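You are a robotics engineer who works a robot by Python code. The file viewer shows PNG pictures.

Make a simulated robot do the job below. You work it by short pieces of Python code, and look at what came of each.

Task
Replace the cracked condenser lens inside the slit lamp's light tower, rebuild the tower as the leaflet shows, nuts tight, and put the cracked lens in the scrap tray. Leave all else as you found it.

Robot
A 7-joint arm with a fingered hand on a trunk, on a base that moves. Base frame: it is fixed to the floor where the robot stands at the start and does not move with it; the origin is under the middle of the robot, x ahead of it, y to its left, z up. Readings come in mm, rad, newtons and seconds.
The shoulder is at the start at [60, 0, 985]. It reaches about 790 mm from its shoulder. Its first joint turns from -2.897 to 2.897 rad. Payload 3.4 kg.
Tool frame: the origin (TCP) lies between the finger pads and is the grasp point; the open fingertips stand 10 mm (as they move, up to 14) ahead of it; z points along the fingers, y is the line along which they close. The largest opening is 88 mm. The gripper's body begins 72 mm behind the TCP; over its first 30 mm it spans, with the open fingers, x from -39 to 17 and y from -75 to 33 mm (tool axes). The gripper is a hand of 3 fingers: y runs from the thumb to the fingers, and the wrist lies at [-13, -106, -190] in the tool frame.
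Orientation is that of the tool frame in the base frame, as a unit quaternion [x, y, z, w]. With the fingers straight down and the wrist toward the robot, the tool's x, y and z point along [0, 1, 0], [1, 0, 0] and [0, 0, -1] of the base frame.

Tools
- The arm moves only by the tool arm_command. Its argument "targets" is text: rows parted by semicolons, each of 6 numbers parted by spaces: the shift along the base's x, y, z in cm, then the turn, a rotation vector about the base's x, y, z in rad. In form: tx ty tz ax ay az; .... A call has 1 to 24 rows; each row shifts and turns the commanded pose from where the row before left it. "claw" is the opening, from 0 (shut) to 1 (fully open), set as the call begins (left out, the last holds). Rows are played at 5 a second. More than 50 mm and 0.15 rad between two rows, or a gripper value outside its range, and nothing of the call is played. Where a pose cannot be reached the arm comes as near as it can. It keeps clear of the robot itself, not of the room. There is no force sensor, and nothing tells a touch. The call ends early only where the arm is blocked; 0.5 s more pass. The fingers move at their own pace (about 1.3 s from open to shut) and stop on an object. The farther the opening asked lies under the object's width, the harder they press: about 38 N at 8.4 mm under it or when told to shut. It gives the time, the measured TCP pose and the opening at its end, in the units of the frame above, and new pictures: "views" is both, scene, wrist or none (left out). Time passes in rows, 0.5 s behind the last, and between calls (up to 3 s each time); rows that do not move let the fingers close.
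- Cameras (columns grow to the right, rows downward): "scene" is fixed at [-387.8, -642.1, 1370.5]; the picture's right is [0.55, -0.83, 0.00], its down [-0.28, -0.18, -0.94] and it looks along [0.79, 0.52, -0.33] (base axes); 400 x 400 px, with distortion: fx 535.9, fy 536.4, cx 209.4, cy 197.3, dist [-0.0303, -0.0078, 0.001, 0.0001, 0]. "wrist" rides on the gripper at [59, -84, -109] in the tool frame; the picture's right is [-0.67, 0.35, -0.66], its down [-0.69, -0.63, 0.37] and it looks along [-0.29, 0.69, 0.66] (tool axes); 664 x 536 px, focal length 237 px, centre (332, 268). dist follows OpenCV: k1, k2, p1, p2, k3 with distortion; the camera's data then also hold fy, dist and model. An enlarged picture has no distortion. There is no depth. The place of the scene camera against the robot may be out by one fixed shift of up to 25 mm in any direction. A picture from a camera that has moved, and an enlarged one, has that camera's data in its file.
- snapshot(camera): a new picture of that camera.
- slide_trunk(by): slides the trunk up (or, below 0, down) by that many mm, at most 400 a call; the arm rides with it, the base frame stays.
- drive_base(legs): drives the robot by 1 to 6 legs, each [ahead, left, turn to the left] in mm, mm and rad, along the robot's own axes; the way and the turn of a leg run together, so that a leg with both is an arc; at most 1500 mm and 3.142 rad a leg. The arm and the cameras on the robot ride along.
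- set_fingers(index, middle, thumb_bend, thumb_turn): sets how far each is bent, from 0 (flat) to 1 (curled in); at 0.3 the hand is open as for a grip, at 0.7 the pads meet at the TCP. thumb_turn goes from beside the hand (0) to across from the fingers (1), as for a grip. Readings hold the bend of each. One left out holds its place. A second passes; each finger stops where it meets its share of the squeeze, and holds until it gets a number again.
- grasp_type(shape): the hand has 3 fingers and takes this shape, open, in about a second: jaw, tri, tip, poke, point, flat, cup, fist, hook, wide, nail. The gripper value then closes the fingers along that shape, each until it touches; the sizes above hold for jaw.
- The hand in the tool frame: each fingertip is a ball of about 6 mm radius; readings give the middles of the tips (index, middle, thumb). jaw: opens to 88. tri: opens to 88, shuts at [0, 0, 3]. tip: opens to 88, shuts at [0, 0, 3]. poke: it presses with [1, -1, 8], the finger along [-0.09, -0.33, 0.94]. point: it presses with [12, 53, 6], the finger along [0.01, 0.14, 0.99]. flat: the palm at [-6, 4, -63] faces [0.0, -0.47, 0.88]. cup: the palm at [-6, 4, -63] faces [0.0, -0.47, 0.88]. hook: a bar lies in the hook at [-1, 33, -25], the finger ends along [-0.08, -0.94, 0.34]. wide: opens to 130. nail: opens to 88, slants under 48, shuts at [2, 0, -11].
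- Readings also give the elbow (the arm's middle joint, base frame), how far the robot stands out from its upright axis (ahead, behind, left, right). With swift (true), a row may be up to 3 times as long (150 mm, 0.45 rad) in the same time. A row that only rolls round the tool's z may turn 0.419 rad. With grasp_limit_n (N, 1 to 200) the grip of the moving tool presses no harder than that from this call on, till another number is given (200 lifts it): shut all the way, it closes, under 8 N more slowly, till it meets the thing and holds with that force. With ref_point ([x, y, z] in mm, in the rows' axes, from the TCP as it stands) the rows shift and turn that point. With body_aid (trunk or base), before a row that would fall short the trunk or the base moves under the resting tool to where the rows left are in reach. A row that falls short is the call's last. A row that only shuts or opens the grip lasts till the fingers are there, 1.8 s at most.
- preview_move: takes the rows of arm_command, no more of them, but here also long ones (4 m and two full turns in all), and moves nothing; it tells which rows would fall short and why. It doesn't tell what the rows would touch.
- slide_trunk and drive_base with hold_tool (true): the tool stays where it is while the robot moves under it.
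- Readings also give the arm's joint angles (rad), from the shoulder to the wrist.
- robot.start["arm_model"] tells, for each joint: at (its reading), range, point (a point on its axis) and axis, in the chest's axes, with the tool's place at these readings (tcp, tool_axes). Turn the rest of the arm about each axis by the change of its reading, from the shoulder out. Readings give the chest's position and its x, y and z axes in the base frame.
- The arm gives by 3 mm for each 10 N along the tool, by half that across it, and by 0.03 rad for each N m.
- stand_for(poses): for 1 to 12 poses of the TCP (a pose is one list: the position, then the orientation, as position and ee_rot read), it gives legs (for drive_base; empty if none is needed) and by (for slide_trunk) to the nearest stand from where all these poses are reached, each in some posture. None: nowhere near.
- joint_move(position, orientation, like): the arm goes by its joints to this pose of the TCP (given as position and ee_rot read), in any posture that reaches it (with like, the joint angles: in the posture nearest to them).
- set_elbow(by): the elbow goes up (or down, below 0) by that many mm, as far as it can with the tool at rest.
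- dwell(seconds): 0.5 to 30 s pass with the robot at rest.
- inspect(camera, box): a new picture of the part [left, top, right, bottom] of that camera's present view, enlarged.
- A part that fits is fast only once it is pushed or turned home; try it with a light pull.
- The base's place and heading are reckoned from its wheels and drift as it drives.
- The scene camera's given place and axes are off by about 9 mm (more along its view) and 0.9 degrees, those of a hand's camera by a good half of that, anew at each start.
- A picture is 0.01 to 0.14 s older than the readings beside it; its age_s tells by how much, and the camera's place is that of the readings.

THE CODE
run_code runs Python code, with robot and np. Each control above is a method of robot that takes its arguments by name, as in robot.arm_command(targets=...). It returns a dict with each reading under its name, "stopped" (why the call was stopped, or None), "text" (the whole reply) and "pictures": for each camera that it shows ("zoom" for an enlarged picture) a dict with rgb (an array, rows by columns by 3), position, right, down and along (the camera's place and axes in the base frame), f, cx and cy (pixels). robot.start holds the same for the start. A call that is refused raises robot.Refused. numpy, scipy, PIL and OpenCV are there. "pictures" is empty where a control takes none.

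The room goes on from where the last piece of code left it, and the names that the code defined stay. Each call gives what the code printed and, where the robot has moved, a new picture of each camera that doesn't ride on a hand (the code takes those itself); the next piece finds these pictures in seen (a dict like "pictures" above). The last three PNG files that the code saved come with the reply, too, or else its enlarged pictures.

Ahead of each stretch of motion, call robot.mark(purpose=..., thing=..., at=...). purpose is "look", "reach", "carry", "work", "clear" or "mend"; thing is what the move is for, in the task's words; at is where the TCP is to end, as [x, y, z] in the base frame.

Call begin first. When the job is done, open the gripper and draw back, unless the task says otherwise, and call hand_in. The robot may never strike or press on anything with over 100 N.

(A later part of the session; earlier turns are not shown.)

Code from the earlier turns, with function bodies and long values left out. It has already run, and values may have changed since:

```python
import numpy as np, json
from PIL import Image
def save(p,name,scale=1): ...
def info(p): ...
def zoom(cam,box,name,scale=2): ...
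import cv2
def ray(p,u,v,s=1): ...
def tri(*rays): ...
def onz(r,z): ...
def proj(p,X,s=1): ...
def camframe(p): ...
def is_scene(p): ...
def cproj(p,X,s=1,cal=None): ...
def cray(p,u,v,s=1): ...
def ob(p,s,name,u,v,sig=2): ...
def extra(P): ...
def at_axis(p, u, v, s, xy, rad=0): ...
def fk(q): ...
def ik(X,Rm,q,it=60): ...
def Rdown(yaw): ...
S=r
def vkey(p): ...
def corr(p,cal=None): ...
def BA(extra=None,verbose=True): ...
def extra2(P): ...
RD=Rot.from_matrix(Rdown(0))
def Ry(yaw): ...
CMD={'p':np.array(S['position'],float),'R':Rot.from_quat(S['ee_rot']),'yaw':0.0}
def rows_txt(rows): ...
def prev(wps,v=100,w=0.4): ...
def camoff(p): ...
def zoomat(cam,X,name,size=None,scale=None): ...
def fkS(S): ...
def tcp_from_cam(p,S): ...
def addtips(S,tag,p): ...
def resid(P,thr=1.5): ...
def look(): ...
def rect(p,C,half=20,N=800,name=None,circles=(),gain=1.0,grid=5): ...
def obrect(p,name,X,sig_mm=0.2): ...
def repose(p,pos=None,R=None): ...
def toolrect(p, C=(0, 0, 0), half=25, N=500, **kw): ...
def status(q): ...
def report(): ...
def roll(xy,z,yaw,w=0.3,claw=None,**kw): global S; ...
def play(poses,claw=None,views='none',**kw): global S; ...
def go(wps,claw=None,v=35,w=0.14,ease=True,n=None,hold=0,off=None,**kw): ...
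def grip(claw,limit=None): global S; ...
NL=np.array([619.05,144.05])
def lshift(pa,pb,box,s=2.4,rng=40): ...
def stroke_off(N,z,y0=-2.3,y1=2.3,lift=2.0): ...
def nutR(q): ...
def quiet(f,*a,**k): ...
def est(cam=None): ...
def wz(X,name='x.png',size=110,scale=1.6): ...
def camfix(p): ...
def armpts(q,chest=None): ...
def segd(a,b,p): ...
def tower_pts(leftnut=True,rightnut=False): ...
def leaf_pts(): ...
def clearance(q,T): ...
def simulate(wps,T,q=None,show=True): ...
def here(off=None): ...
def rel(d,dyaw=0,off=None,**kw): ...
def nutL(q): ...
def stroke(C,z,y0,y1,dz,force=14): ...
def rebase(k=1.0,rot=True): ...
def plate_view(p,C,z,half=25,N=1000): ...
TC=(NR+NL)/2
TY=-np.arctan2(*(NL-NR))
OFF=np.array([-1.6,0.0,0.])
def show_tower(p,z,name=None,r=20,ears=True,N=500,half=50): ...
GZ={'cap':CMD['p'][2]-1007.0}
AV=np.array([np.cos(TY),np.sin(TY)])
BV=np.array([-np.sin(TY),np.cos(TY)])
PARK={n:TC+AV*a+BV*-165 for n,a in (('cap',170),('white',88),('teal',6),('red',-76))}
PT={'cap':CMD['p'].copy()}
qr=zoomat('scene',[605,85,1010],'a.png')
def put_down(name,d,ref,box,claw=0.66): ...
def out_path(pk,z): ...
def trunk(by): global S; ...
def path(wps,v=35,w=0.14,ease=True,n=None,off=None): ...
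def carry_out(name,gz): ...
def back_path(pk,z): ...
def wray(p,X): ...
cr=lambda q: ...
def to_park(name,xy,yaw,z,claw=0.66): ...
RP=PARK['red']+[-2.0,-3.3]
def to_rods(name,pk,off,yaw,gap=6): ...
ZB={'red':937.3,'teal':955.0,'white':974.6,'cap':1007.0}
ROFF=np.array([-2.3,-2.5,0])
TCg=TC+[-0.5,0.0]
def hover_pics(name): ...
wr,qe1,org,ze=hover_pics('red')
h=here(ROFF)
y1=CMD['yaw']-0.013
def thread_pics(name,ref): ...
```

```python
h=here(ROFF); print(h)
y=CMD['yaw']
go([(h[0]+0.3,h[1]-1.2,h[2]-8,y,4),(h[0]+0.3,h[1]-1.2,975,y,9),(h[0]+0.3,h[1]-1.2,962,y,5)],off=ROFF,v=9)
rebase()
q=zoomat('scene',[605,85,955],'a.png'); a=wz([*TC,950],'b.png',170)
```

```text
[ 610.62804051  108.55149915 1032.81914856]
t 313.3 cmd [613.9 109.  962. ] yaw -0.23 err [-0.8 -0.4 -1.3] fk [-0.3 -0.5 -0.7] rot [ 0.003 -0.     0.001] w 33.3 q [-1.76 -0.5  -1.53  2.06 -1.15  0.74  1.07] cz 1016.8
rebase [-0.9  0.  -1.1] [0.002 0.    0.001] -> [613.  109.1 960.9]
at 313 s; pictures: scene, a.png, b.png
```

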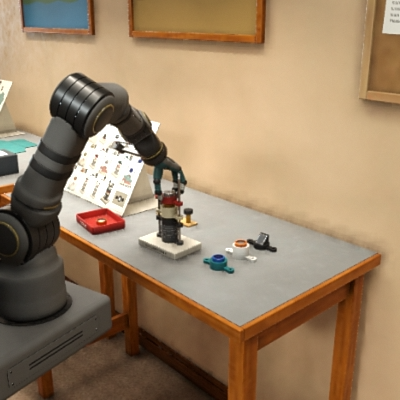

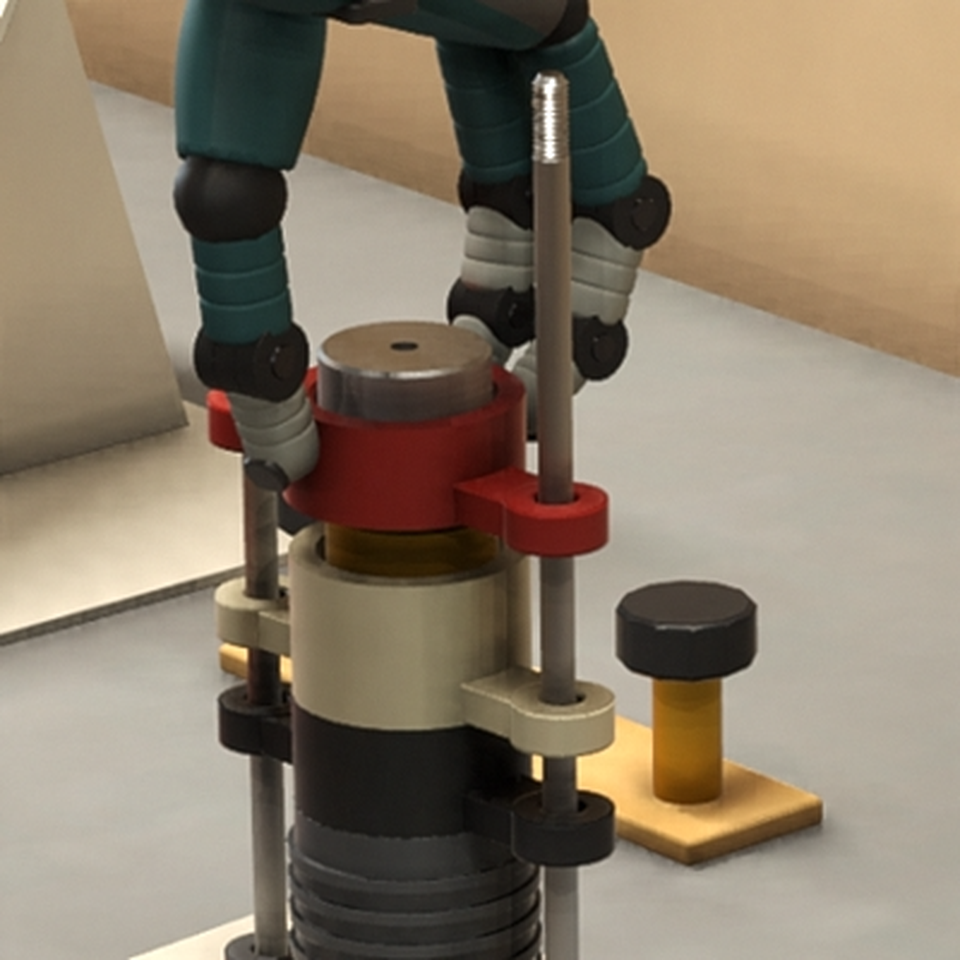

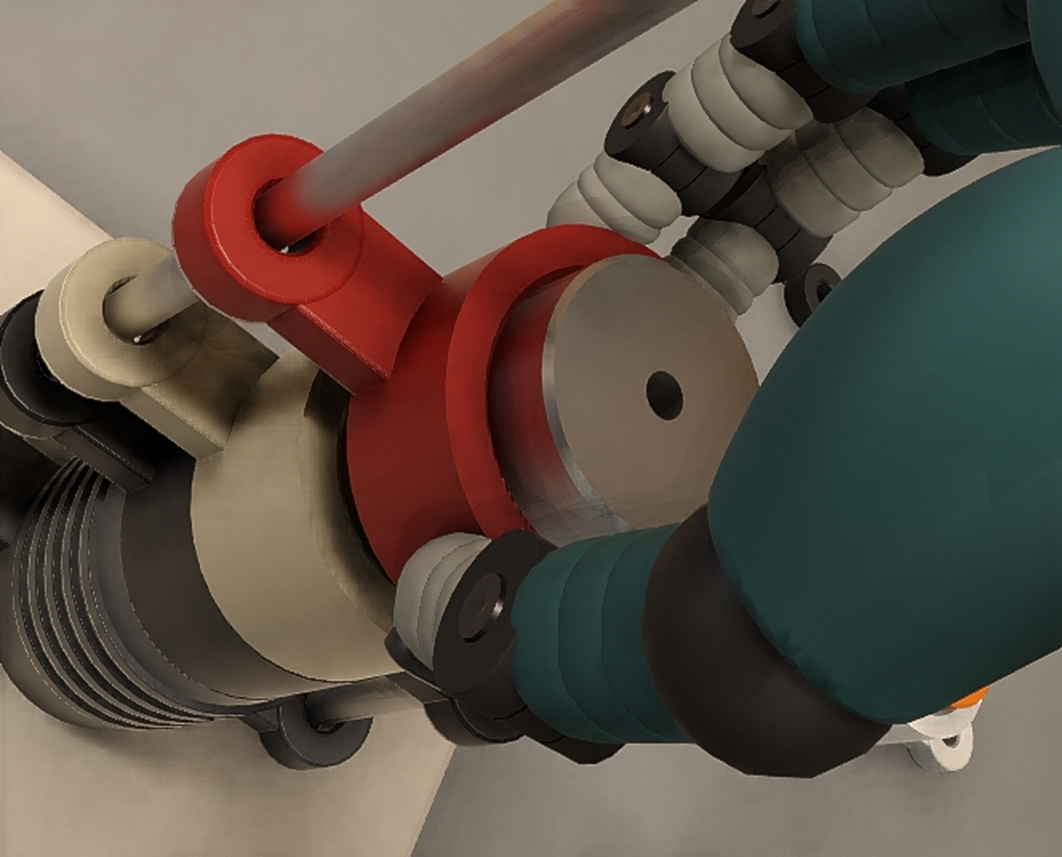

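```python
h=here(ROFF); y=CMD['yaw']
go([(h[0]+0.6,h[1]-0.3,h[2]-3,y,3),(h[0]+0.6,h[1]-0.3,h[2]-9.6,y,2.5)],off=ROFF,v=3)
rebase()
q=zoomat('scene',[605,85,955],'a.png'); a=wz([*TC,945],'b.png',170)
```

```text
t 314.5 cmd [613.6 108.8 951.3] yaw -0.23 err [ 0.1 -0.8  2.8] fk [ 0.1 -0.8  1.1] rot [ 0.003 -0.     0.001] w 33.3 q [-1.79 -0.49 -1.57  2.07 -1.17  0.72  1.09] cz 1016.8
rebase [-0.2 -0.3  1.5] [ 0.003 -0.     0.001] -> [613.4 108.5 952.8]
at 315 s; pictures: scene, a.png, b.png
```

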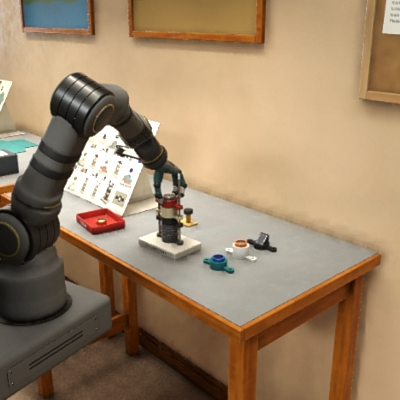

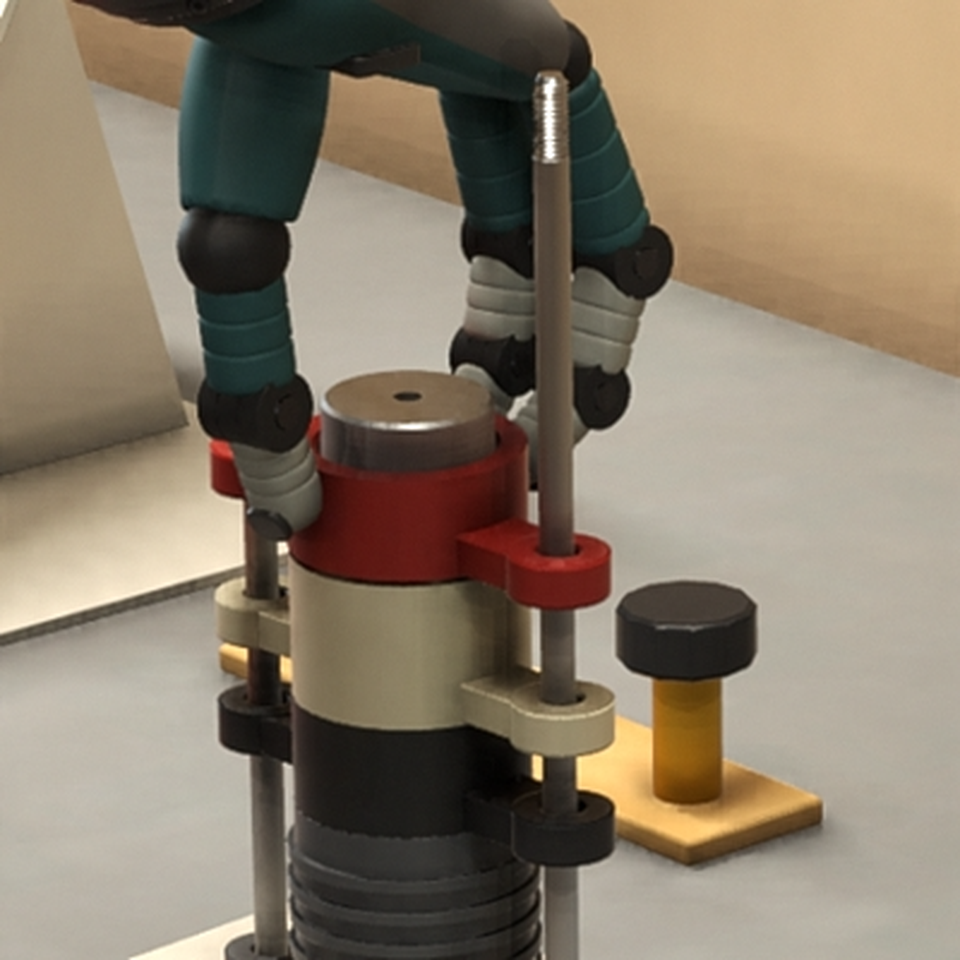

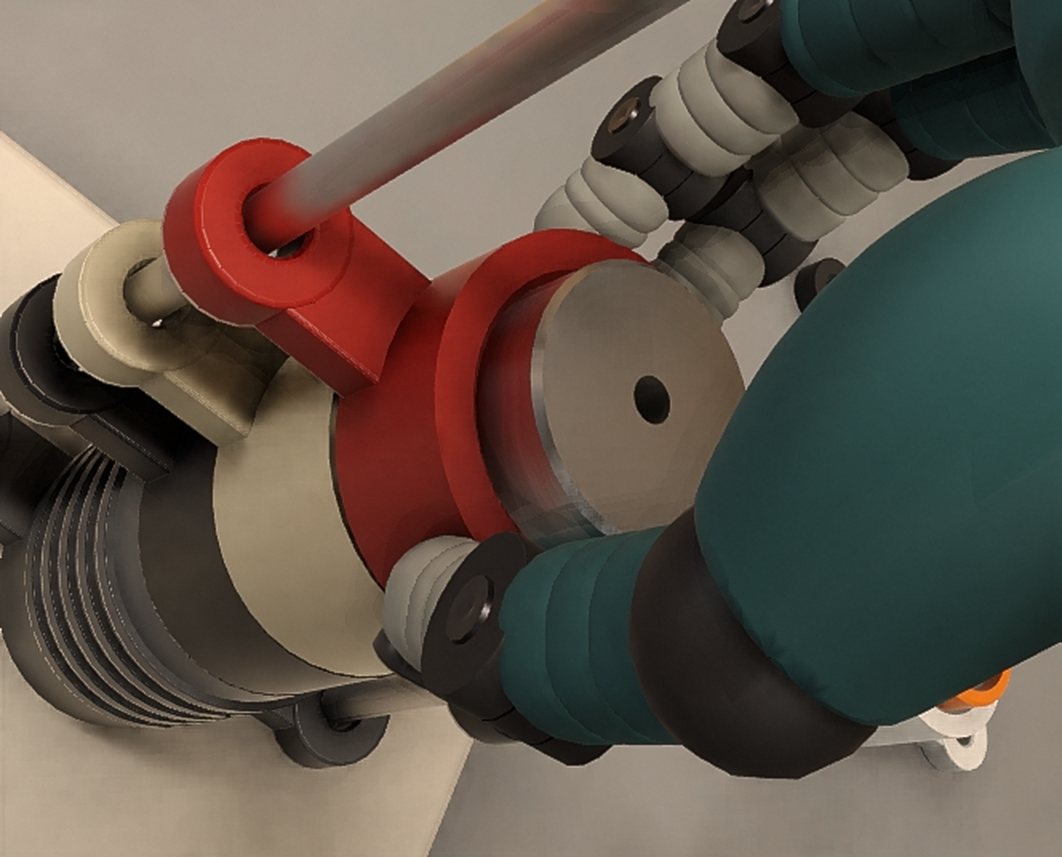

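```python
robot.mark(purpose='clear',thing='red ring',at=[*TCg,1040])
grip(0.66)
q=zoomat('scene',[605,85,955],'a.png'); a=wz([*TC,945],'b.png',170)
print(lshift(qr,zoomat('scene',[605,85,1010],'x.png'),(490,870,600,950)))
Image.fromarray(qr['rgb']).resize((960,960),Image.BICUBIC).save('c.png')
```

```text
t 315.9 cmd [613.4 108.5 952.8] yaw -0.23 err [-0.1 -0.1  0.9] fk [-0.1 -0.4 -0.6] rot [ 0. -0.  0.] w 57.7 q [-1.79 -0.49 -1.57  2.07 -1.18  0.72  1.09] cz 1016.8
   tips [[5.2, 35.2, 3.1], [-9.8, 35.1, 2.7], [0.8, -36.3, 3.1]]
[ 0.   -0.    0.97]
at 316 s; pictures: scene, b.png, x.png, c.png
```

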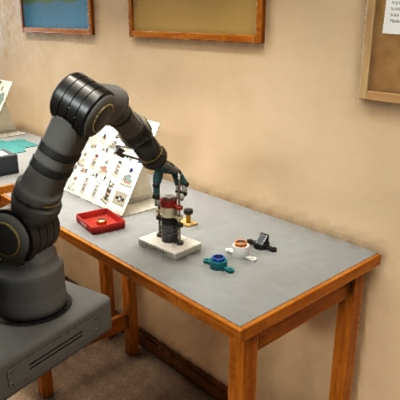

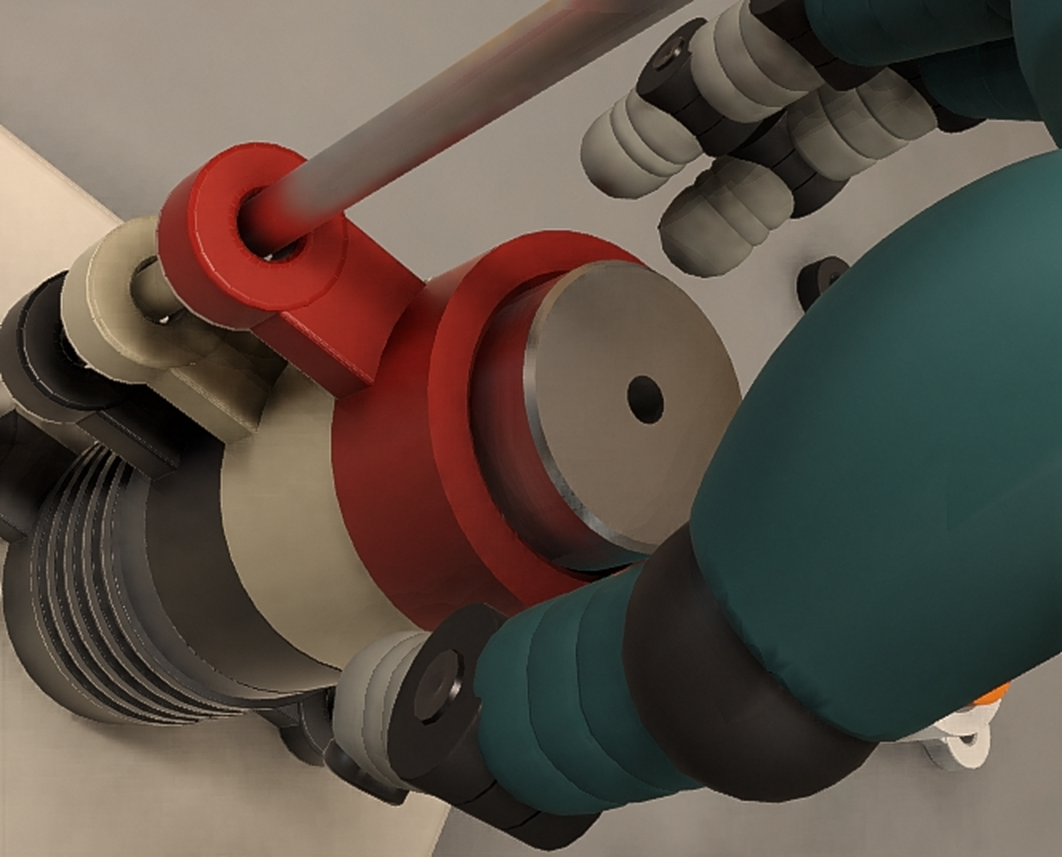

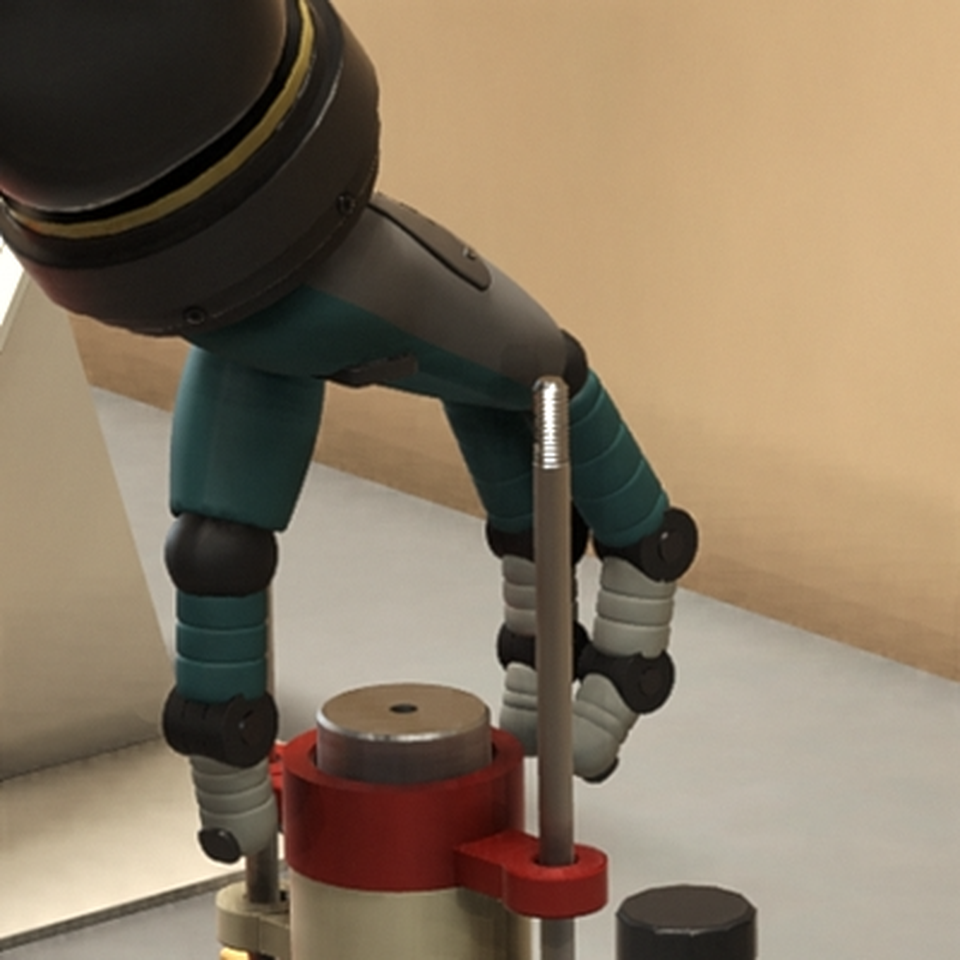

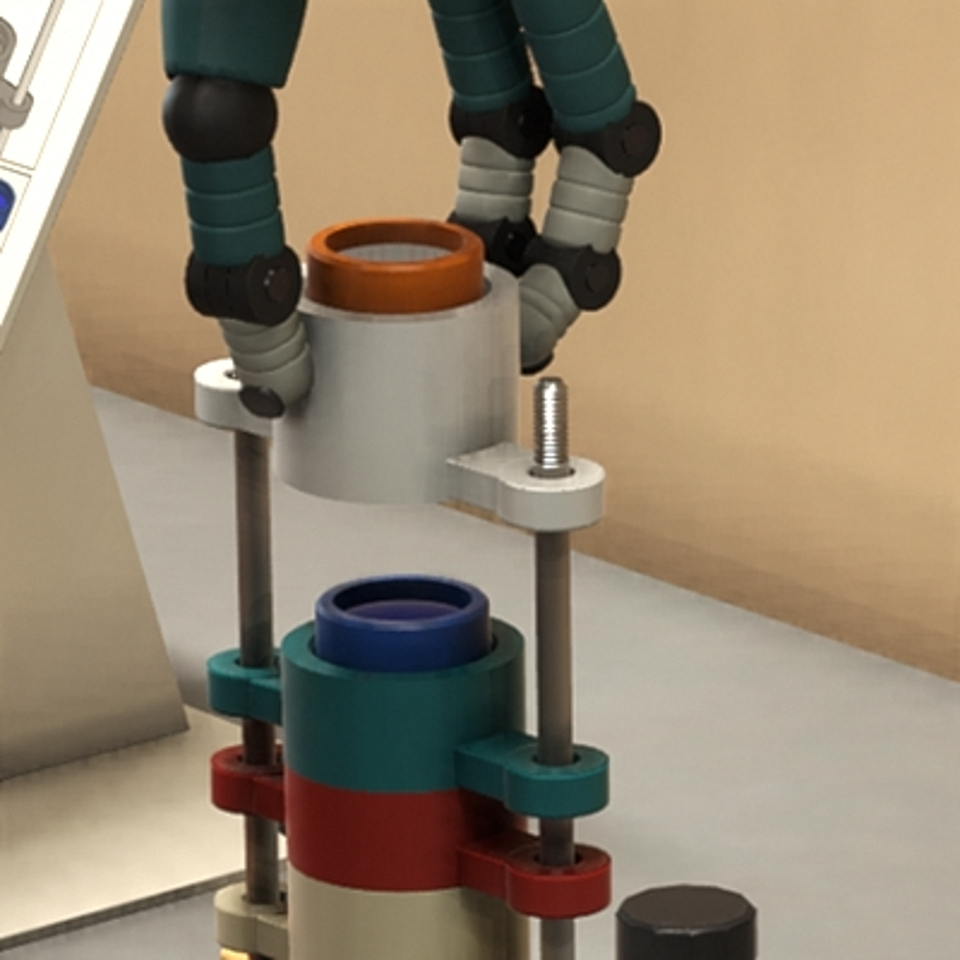

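```python
pk=np.array([585.9,-56.9])
to_park('teal',pk,-0.18,856)
a=wz([*pk,838],'b.png',190)
Image.fromarray(np.hstack([rect(a,[*pk,841.3],50,600,circles=[20.7],gain=1.6,grid=10),rect(a,[*pk,829],50,600,circles=[(*(pk+38.1*BV),8.7),(*(pk-38.1*BV),8.7)],gain=1.6,grid=10)])).save('a.png')
q=zoomat('scene',[*pk,845],'c.png'); TH=a; TQ=q
```

```text
{'fore': 110, 'wrist': 94, 'hand': 21, 'cam': 39} end elbow [ 202.  -91. 1181.] [-1.52 -0.86 -1.81  2.11 -1.53  0.52  0.82]
t 319.5 cmd [586.2 -55.3 856. ] yaw -0.18 err [ 0.7 -0.3 -2.2] fk [ 0.  -1.2 -1.4] rot [-0.008  0.001 -0.001] w 58.1 q [-1.52 -0.86 -1.81  2.11 -1.55  0.53  0.83] cz 1017.1
rebase [-0.3 -0.6 -1.8] [-0.008  0.    -0.001] -> [585.9 -55.9 854.2]
at 320 s; pictures: scene, b.png, a.png, c.png
```

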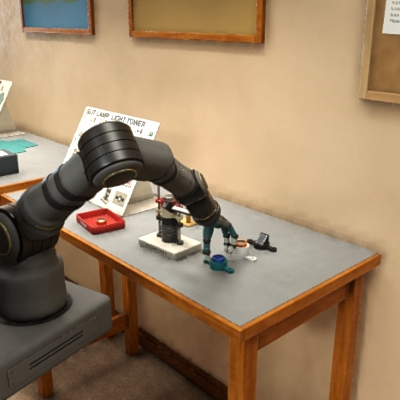

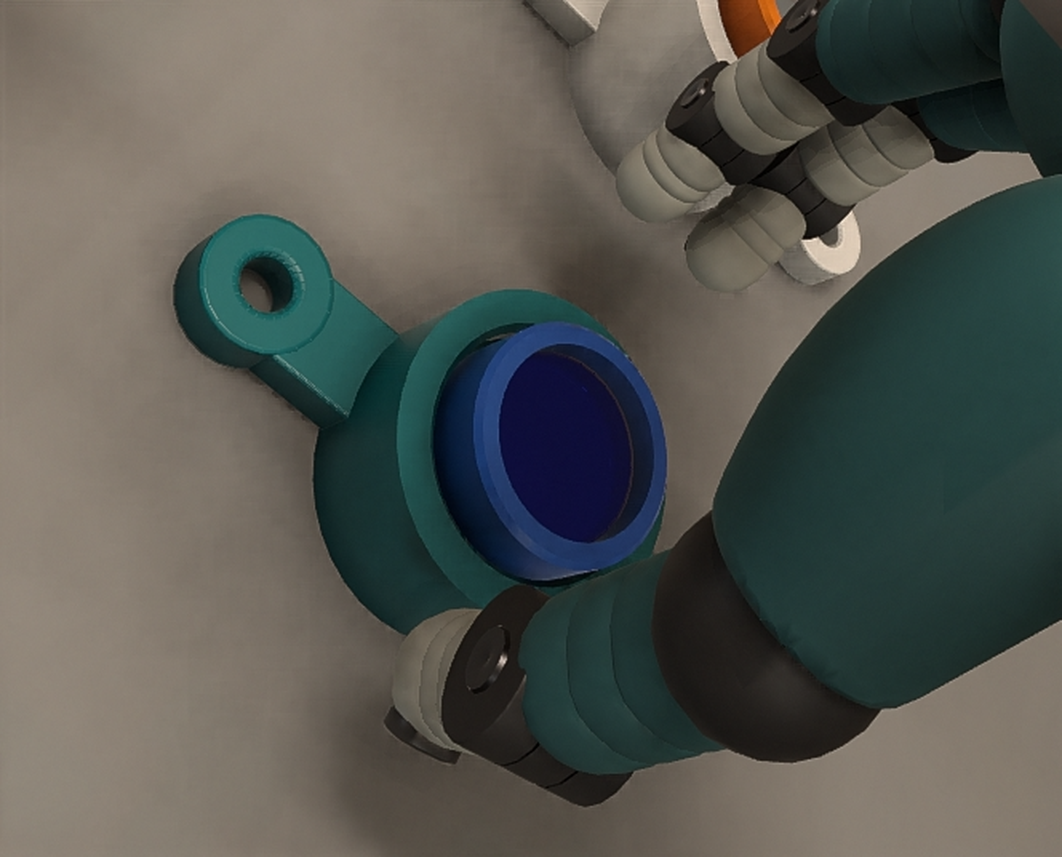

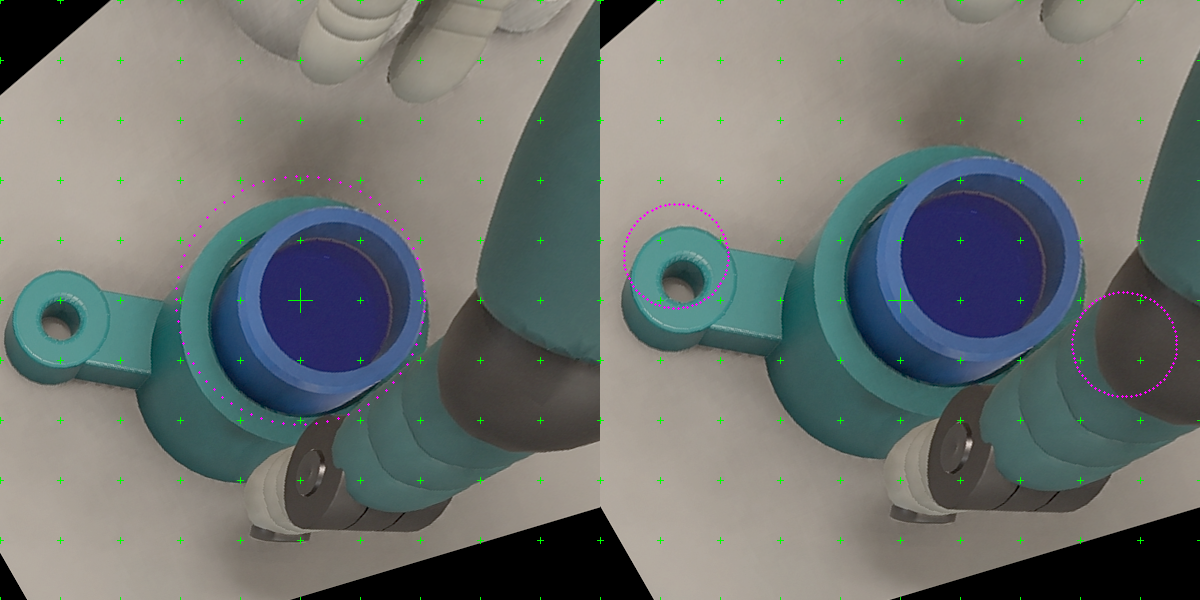

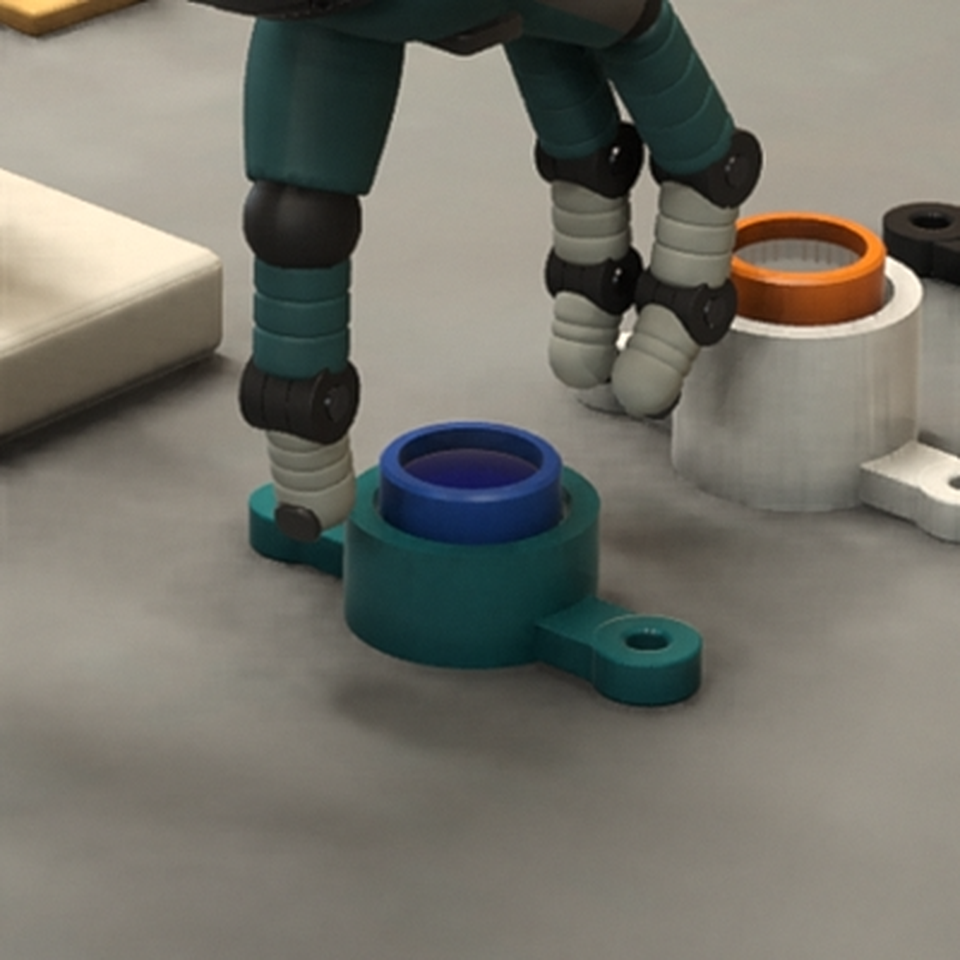

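```python
print(tri(cray(TH,569,446,1.6),cray(TQ,471,457,2.4)))
print('ear',onz(cray(TH,267,282,1.6),829),onz(cray(TQ,649,637,2.4),829), onz(cray(TQ,471,457,2.4),848.7))
print(CMD['p'],here())
def fitc(p,z,C,r0,half=30,N=600,rng=2.5,arc=None):
    im=rect(p,[*C,z],half,N,grid=0).astype(float); g=cv2.GaussianBlur(im,(0,0),1.2)
    gx=np.stack([cv2.Sobel(g[...,i],cv2.CV_64F,1,0) for i in range(3)],-1); gy=np.stack([cv2.Sobel(g[...,i],cv2.CV_64F,0,1) for i in range(3)],-1)
    k=N/(2*half); best=(-1,); A=np.linspace(0,2*np.pi,120,endpoint=False) if arc is None else np.linspace(*arc,90)
    for r in r0:
      for dx in np.arange(-rng,rng+.01,0.1):
        for dy in np.arange(-rng,rng+.01,0.1):
            u=np.round(N/2-0.5-dy*k+r*k*np.cos(A)).astype(int); v=np.round(N/2-0.5-dx*k-r*k*np.sin(A)).astype(int)
            s=np.sqrt(np.linalg.norm(gx[v,u]*np.cos(A)[:,None]-gy[v,u]*np.sin(A)[:,None],axis=1)).mean()
            if s>best[0]: best=(s,round(C[0]+dx,2),round(C[1]+dy,2),r)
    return best
print(fitc(TH,841.3,(582.6,-57.6),np.arange(20,21.6,0.2),arc=(1.4,4.4)))
print(fitc(TH,829,(589.5,-20.8),np.arange(8.2,9.1,0.1),half=15,N=400))
```

```text
(array([581.8, -57.4, 849.4]), [1.4, 1.4])
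ear [589.3 -20.6 829. ] [579.6 -93.8 829. ] [585.8 -56.2 848.7]
[585.87581799 -55.88520215 854.16521166] [585.58766343 -57.458989   854.17793579]
(np.float64(9.658401522638698), np.float64(582.4), np.float64(-57.6), np.float64(20.599999999999998))
(np.float64(10.28155648758094), np.float64(589.3), np.float64(-21.0), np.float64(8.899999999999997))
at 320 s; pictures: none, as the robot has not moved
```

```python
pk=np.array([582.5,-57.6])
go([(*pk,847,-0.186,8),(*pk,835.3,-0.186,6)],v=8)
grip(0.0,14)
rebase()
a=wz([*pk,838],'b.png',190); TG=a
q=zoomat('scene',[*pk,845],'c.png')
gz=CMD['p'][2]-821.7; print('gz',gz)
Image.fromarray(np.hstack([toolrect(a,(0,0,19.6-gz),50,600,circles=[20.7],gain=1.6,grid=10),toolrect(a,(36.5,0,7.2-gz),12.5,600,circles=[8.7],gain=1.6,grid=5)])).save('a.png')
```

```text
t 321.1 cmd [582.8 -56.  835.3] yaw -0.19 err [ 1.2 -0.3  1.7] fk [1.  1.4 0.8] rot [0.    0.003 0.007] w 58.1 q [-1.56 -0.88 -1.87  2.12 -1.63  0.5   0.9 ] cz 1017.1
t 322.7 cmd [582.8 -56.  835.3] yaw -0.19 err [0.8 0.1 0.8] fk [0.9 0.6 0.6] rot [0.    0.003 0.007] w 34.7 q [-1.56 -0.88 -1.87  2.12 -1.63  0.5   0.9 ] cz 1017.1
   tips [[5.9, 21.2, 3.5], [-9.8, 23.5, 3.7], [-0.4, -25.0, 2.3]]
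rebase [0.8 0.8 0.4] [-0.     0.004  0.005] -> [583.6 -55.3 835.7]
gz 14.02040146521324
at 323 s; pictures: scene, b.png, c.png, a.png
```

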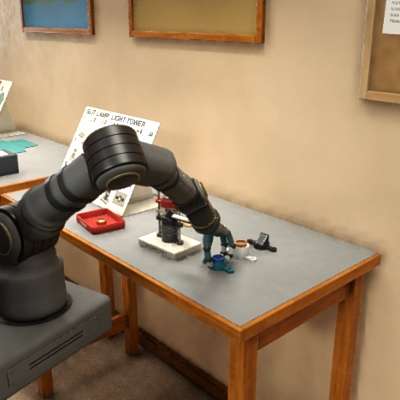

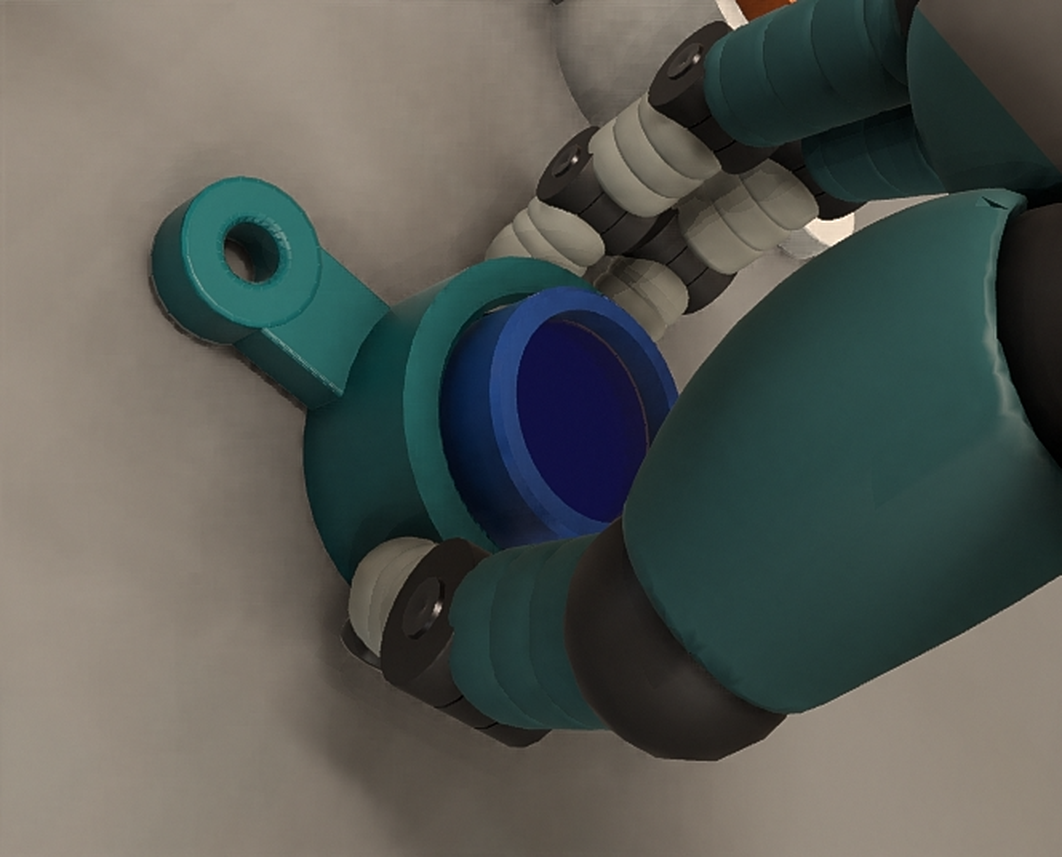

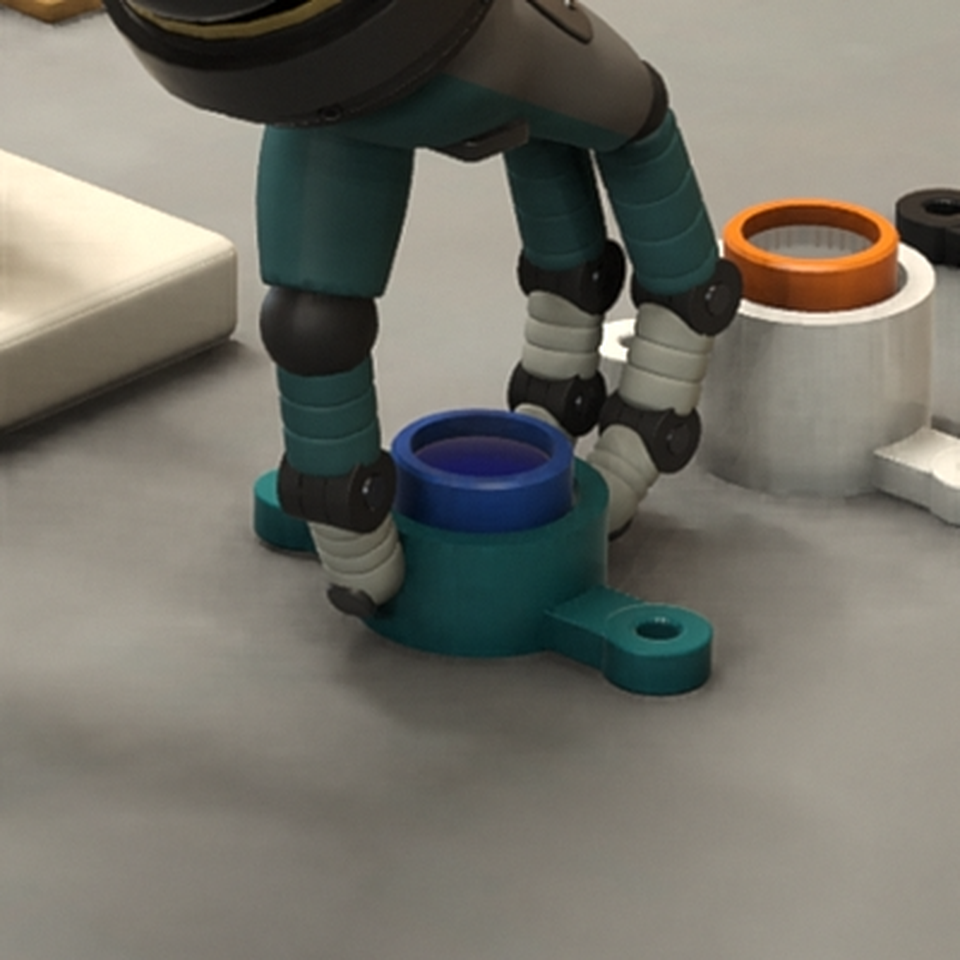

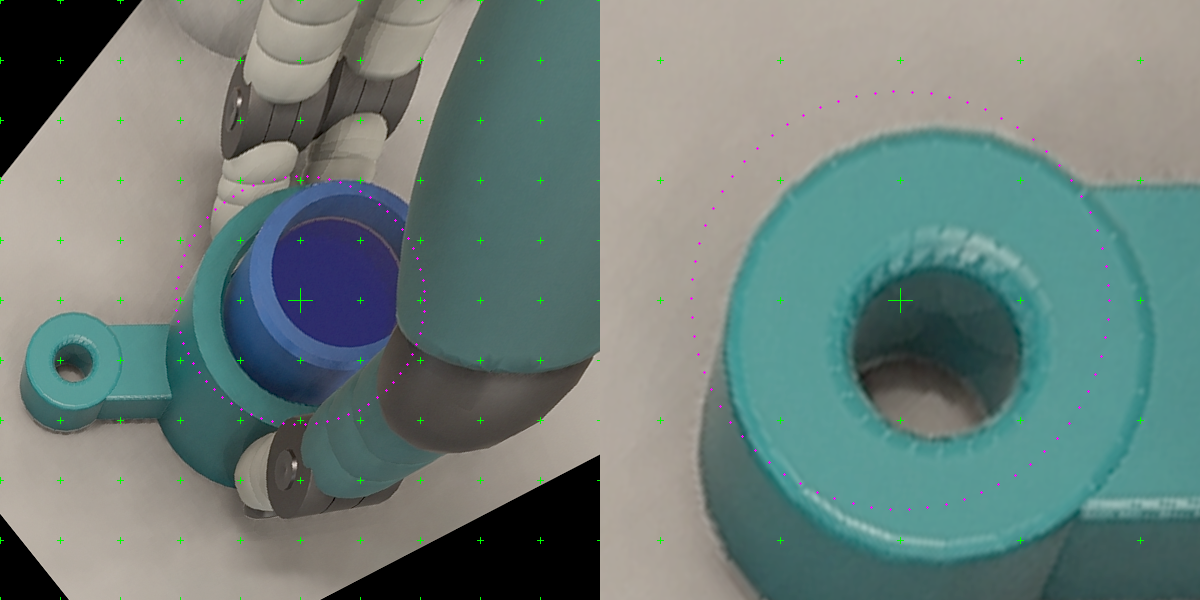

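```python
def inhand(a,ztop,zear,c0=(-1.5,-2.3),e0=(-1.7,34.8)):
    pt=repose(a,np.zeros(3),RD)
    c=fitc(pt,ztop,c0,np.arange(20.2,21.2,0.2),arc=(1.7,4.2)); e=fitc(pt,zear,e0,np.arange(8.4,9.2,0.1),half=15,N=400)
    print('centre (fwd,left)',c,'ear',e,'len',np.hypot(e[1]-c[1],e[2]-c[2]),'yaw in hand',-np.arctan2(e[1]-c[1],e[2]-c[2]))
    return c,e
c,e=inhand(TG,19.6-gz,7.2-gz)
```

```text
centre (fwd,left) (np.float64(10.417798875930252), np.float64(-1.5), np.float64(-2.9), np.float64(20.799999999999997)) ear (np.float64(10.25028911769689), np.float64(-1.8), np.float64(34.8), np.float64(8.899999999999999)) len 37.7011936150568 yaw in hand 0.007957391723208666
at 323 s; pictures: none, as the robot has not moved
```

```python
GZ['teal']=gz; TOFF=np.array([-3.1,-1.55,0])
to_rods('teal',pk,TOFF,-0.203)
HA,HQ,HO,ze=hover_pics('teal')
print(here(TOFF))
```

```text
{'fore': 129, 'wrist': 113, 'hand': 94, 'cam': 75} end elbow [ 219.   -6. 1248.] [-1.64 -0.52 -1.29  1.87 -0.97  0.96  0.84]
t 326.5 cmd [ 613.3  109.4 1048.8] yaw -0.2 err [-1.  -0.3 -1. ] fk [ 0.1 -0.2  0.3] rot [ 0.004 -0.005  0.   ] w 34.5 q [-1.64 -0.53 -1.29  1.87 -0.98  0.96  0.84] cz 1017.2
rebase [-0.9  0.3 -0.2] [ 0.002 -0.005  0.001] -> [ 612.4  109.7 1048.6]
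ear plane 1042.0969169855166
[ 610.23420867  107.01079761 1048.59962296]
at 326 s; pictures: scene, x.png, c.png, a.png
```

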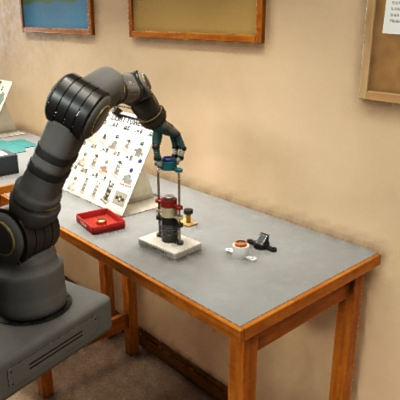

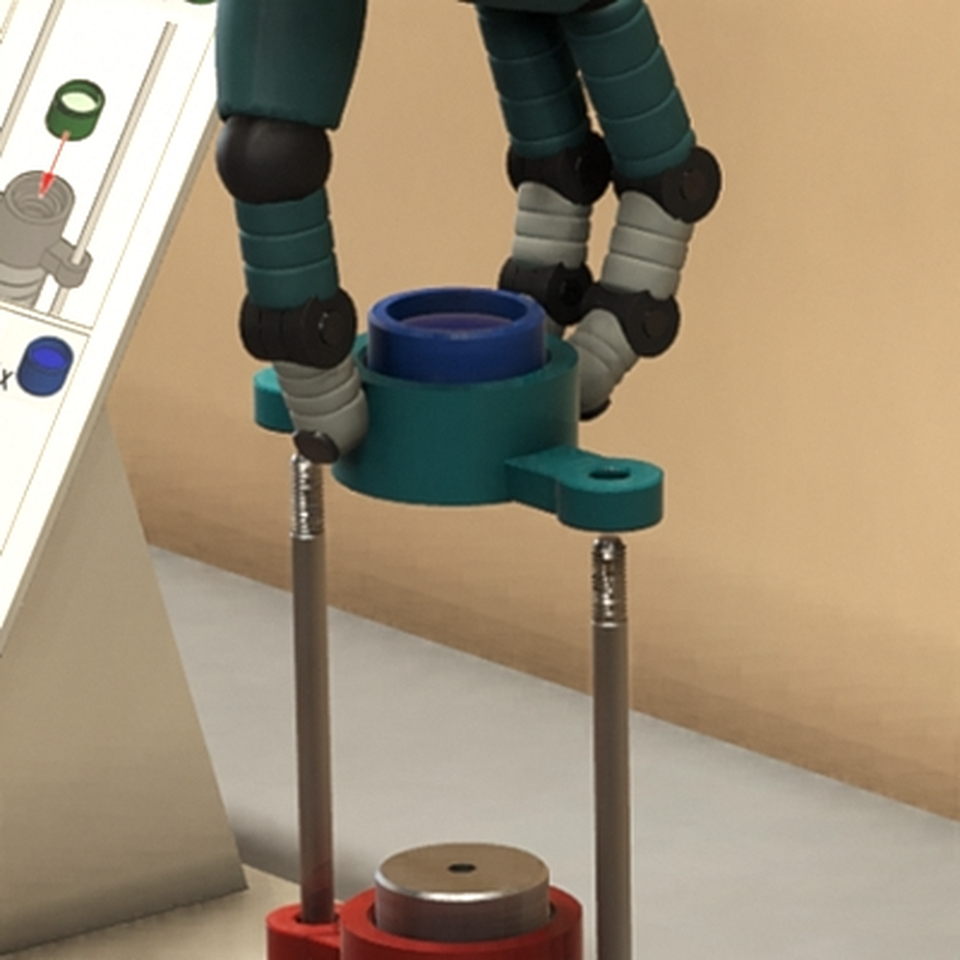

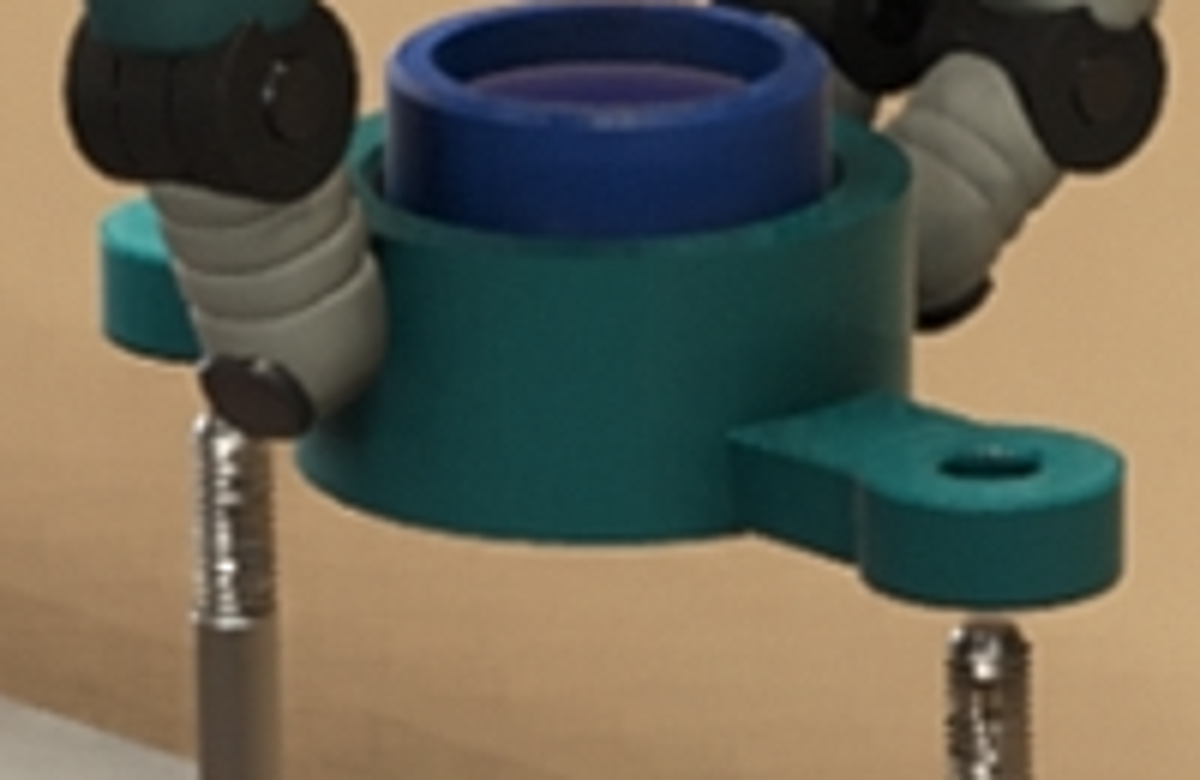

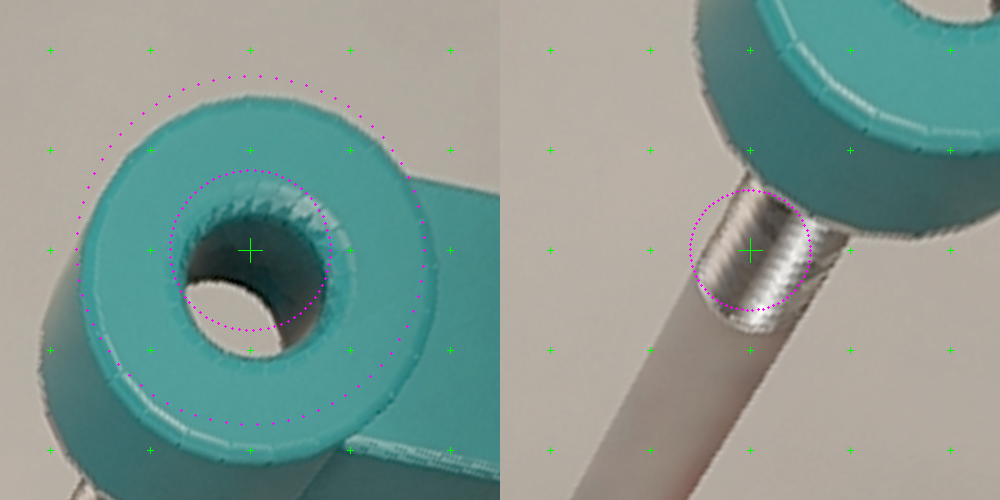

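```python
h=here(TOFF); y=CMD['yaw']
go([(h[0],h[1]+0.1,h[2]-16,y)],off=TOFF,v=3.5)
rebase()
a,q=thread_pics('teal',HA)
```

```text
t 327.9 cmd [ 612.4  109.8 1032.6] yaw -0.2 err [ 1.1 -0.4  0.4] fk [ 0.9 -1.3  0.3] rot [-0.003  0.     0.003] w 34.6 q [-1.66 -0.53 -1.32  1.91 -1.    0.93  0.87] cz 1016.3
rebase [ 0.6 -0.4 -0.1] [-0.002 -0.     0.001] -> [ 612.9  109.4 1032.5]
at 328 s; pictures: scene, b.png, c.png, a.png
```

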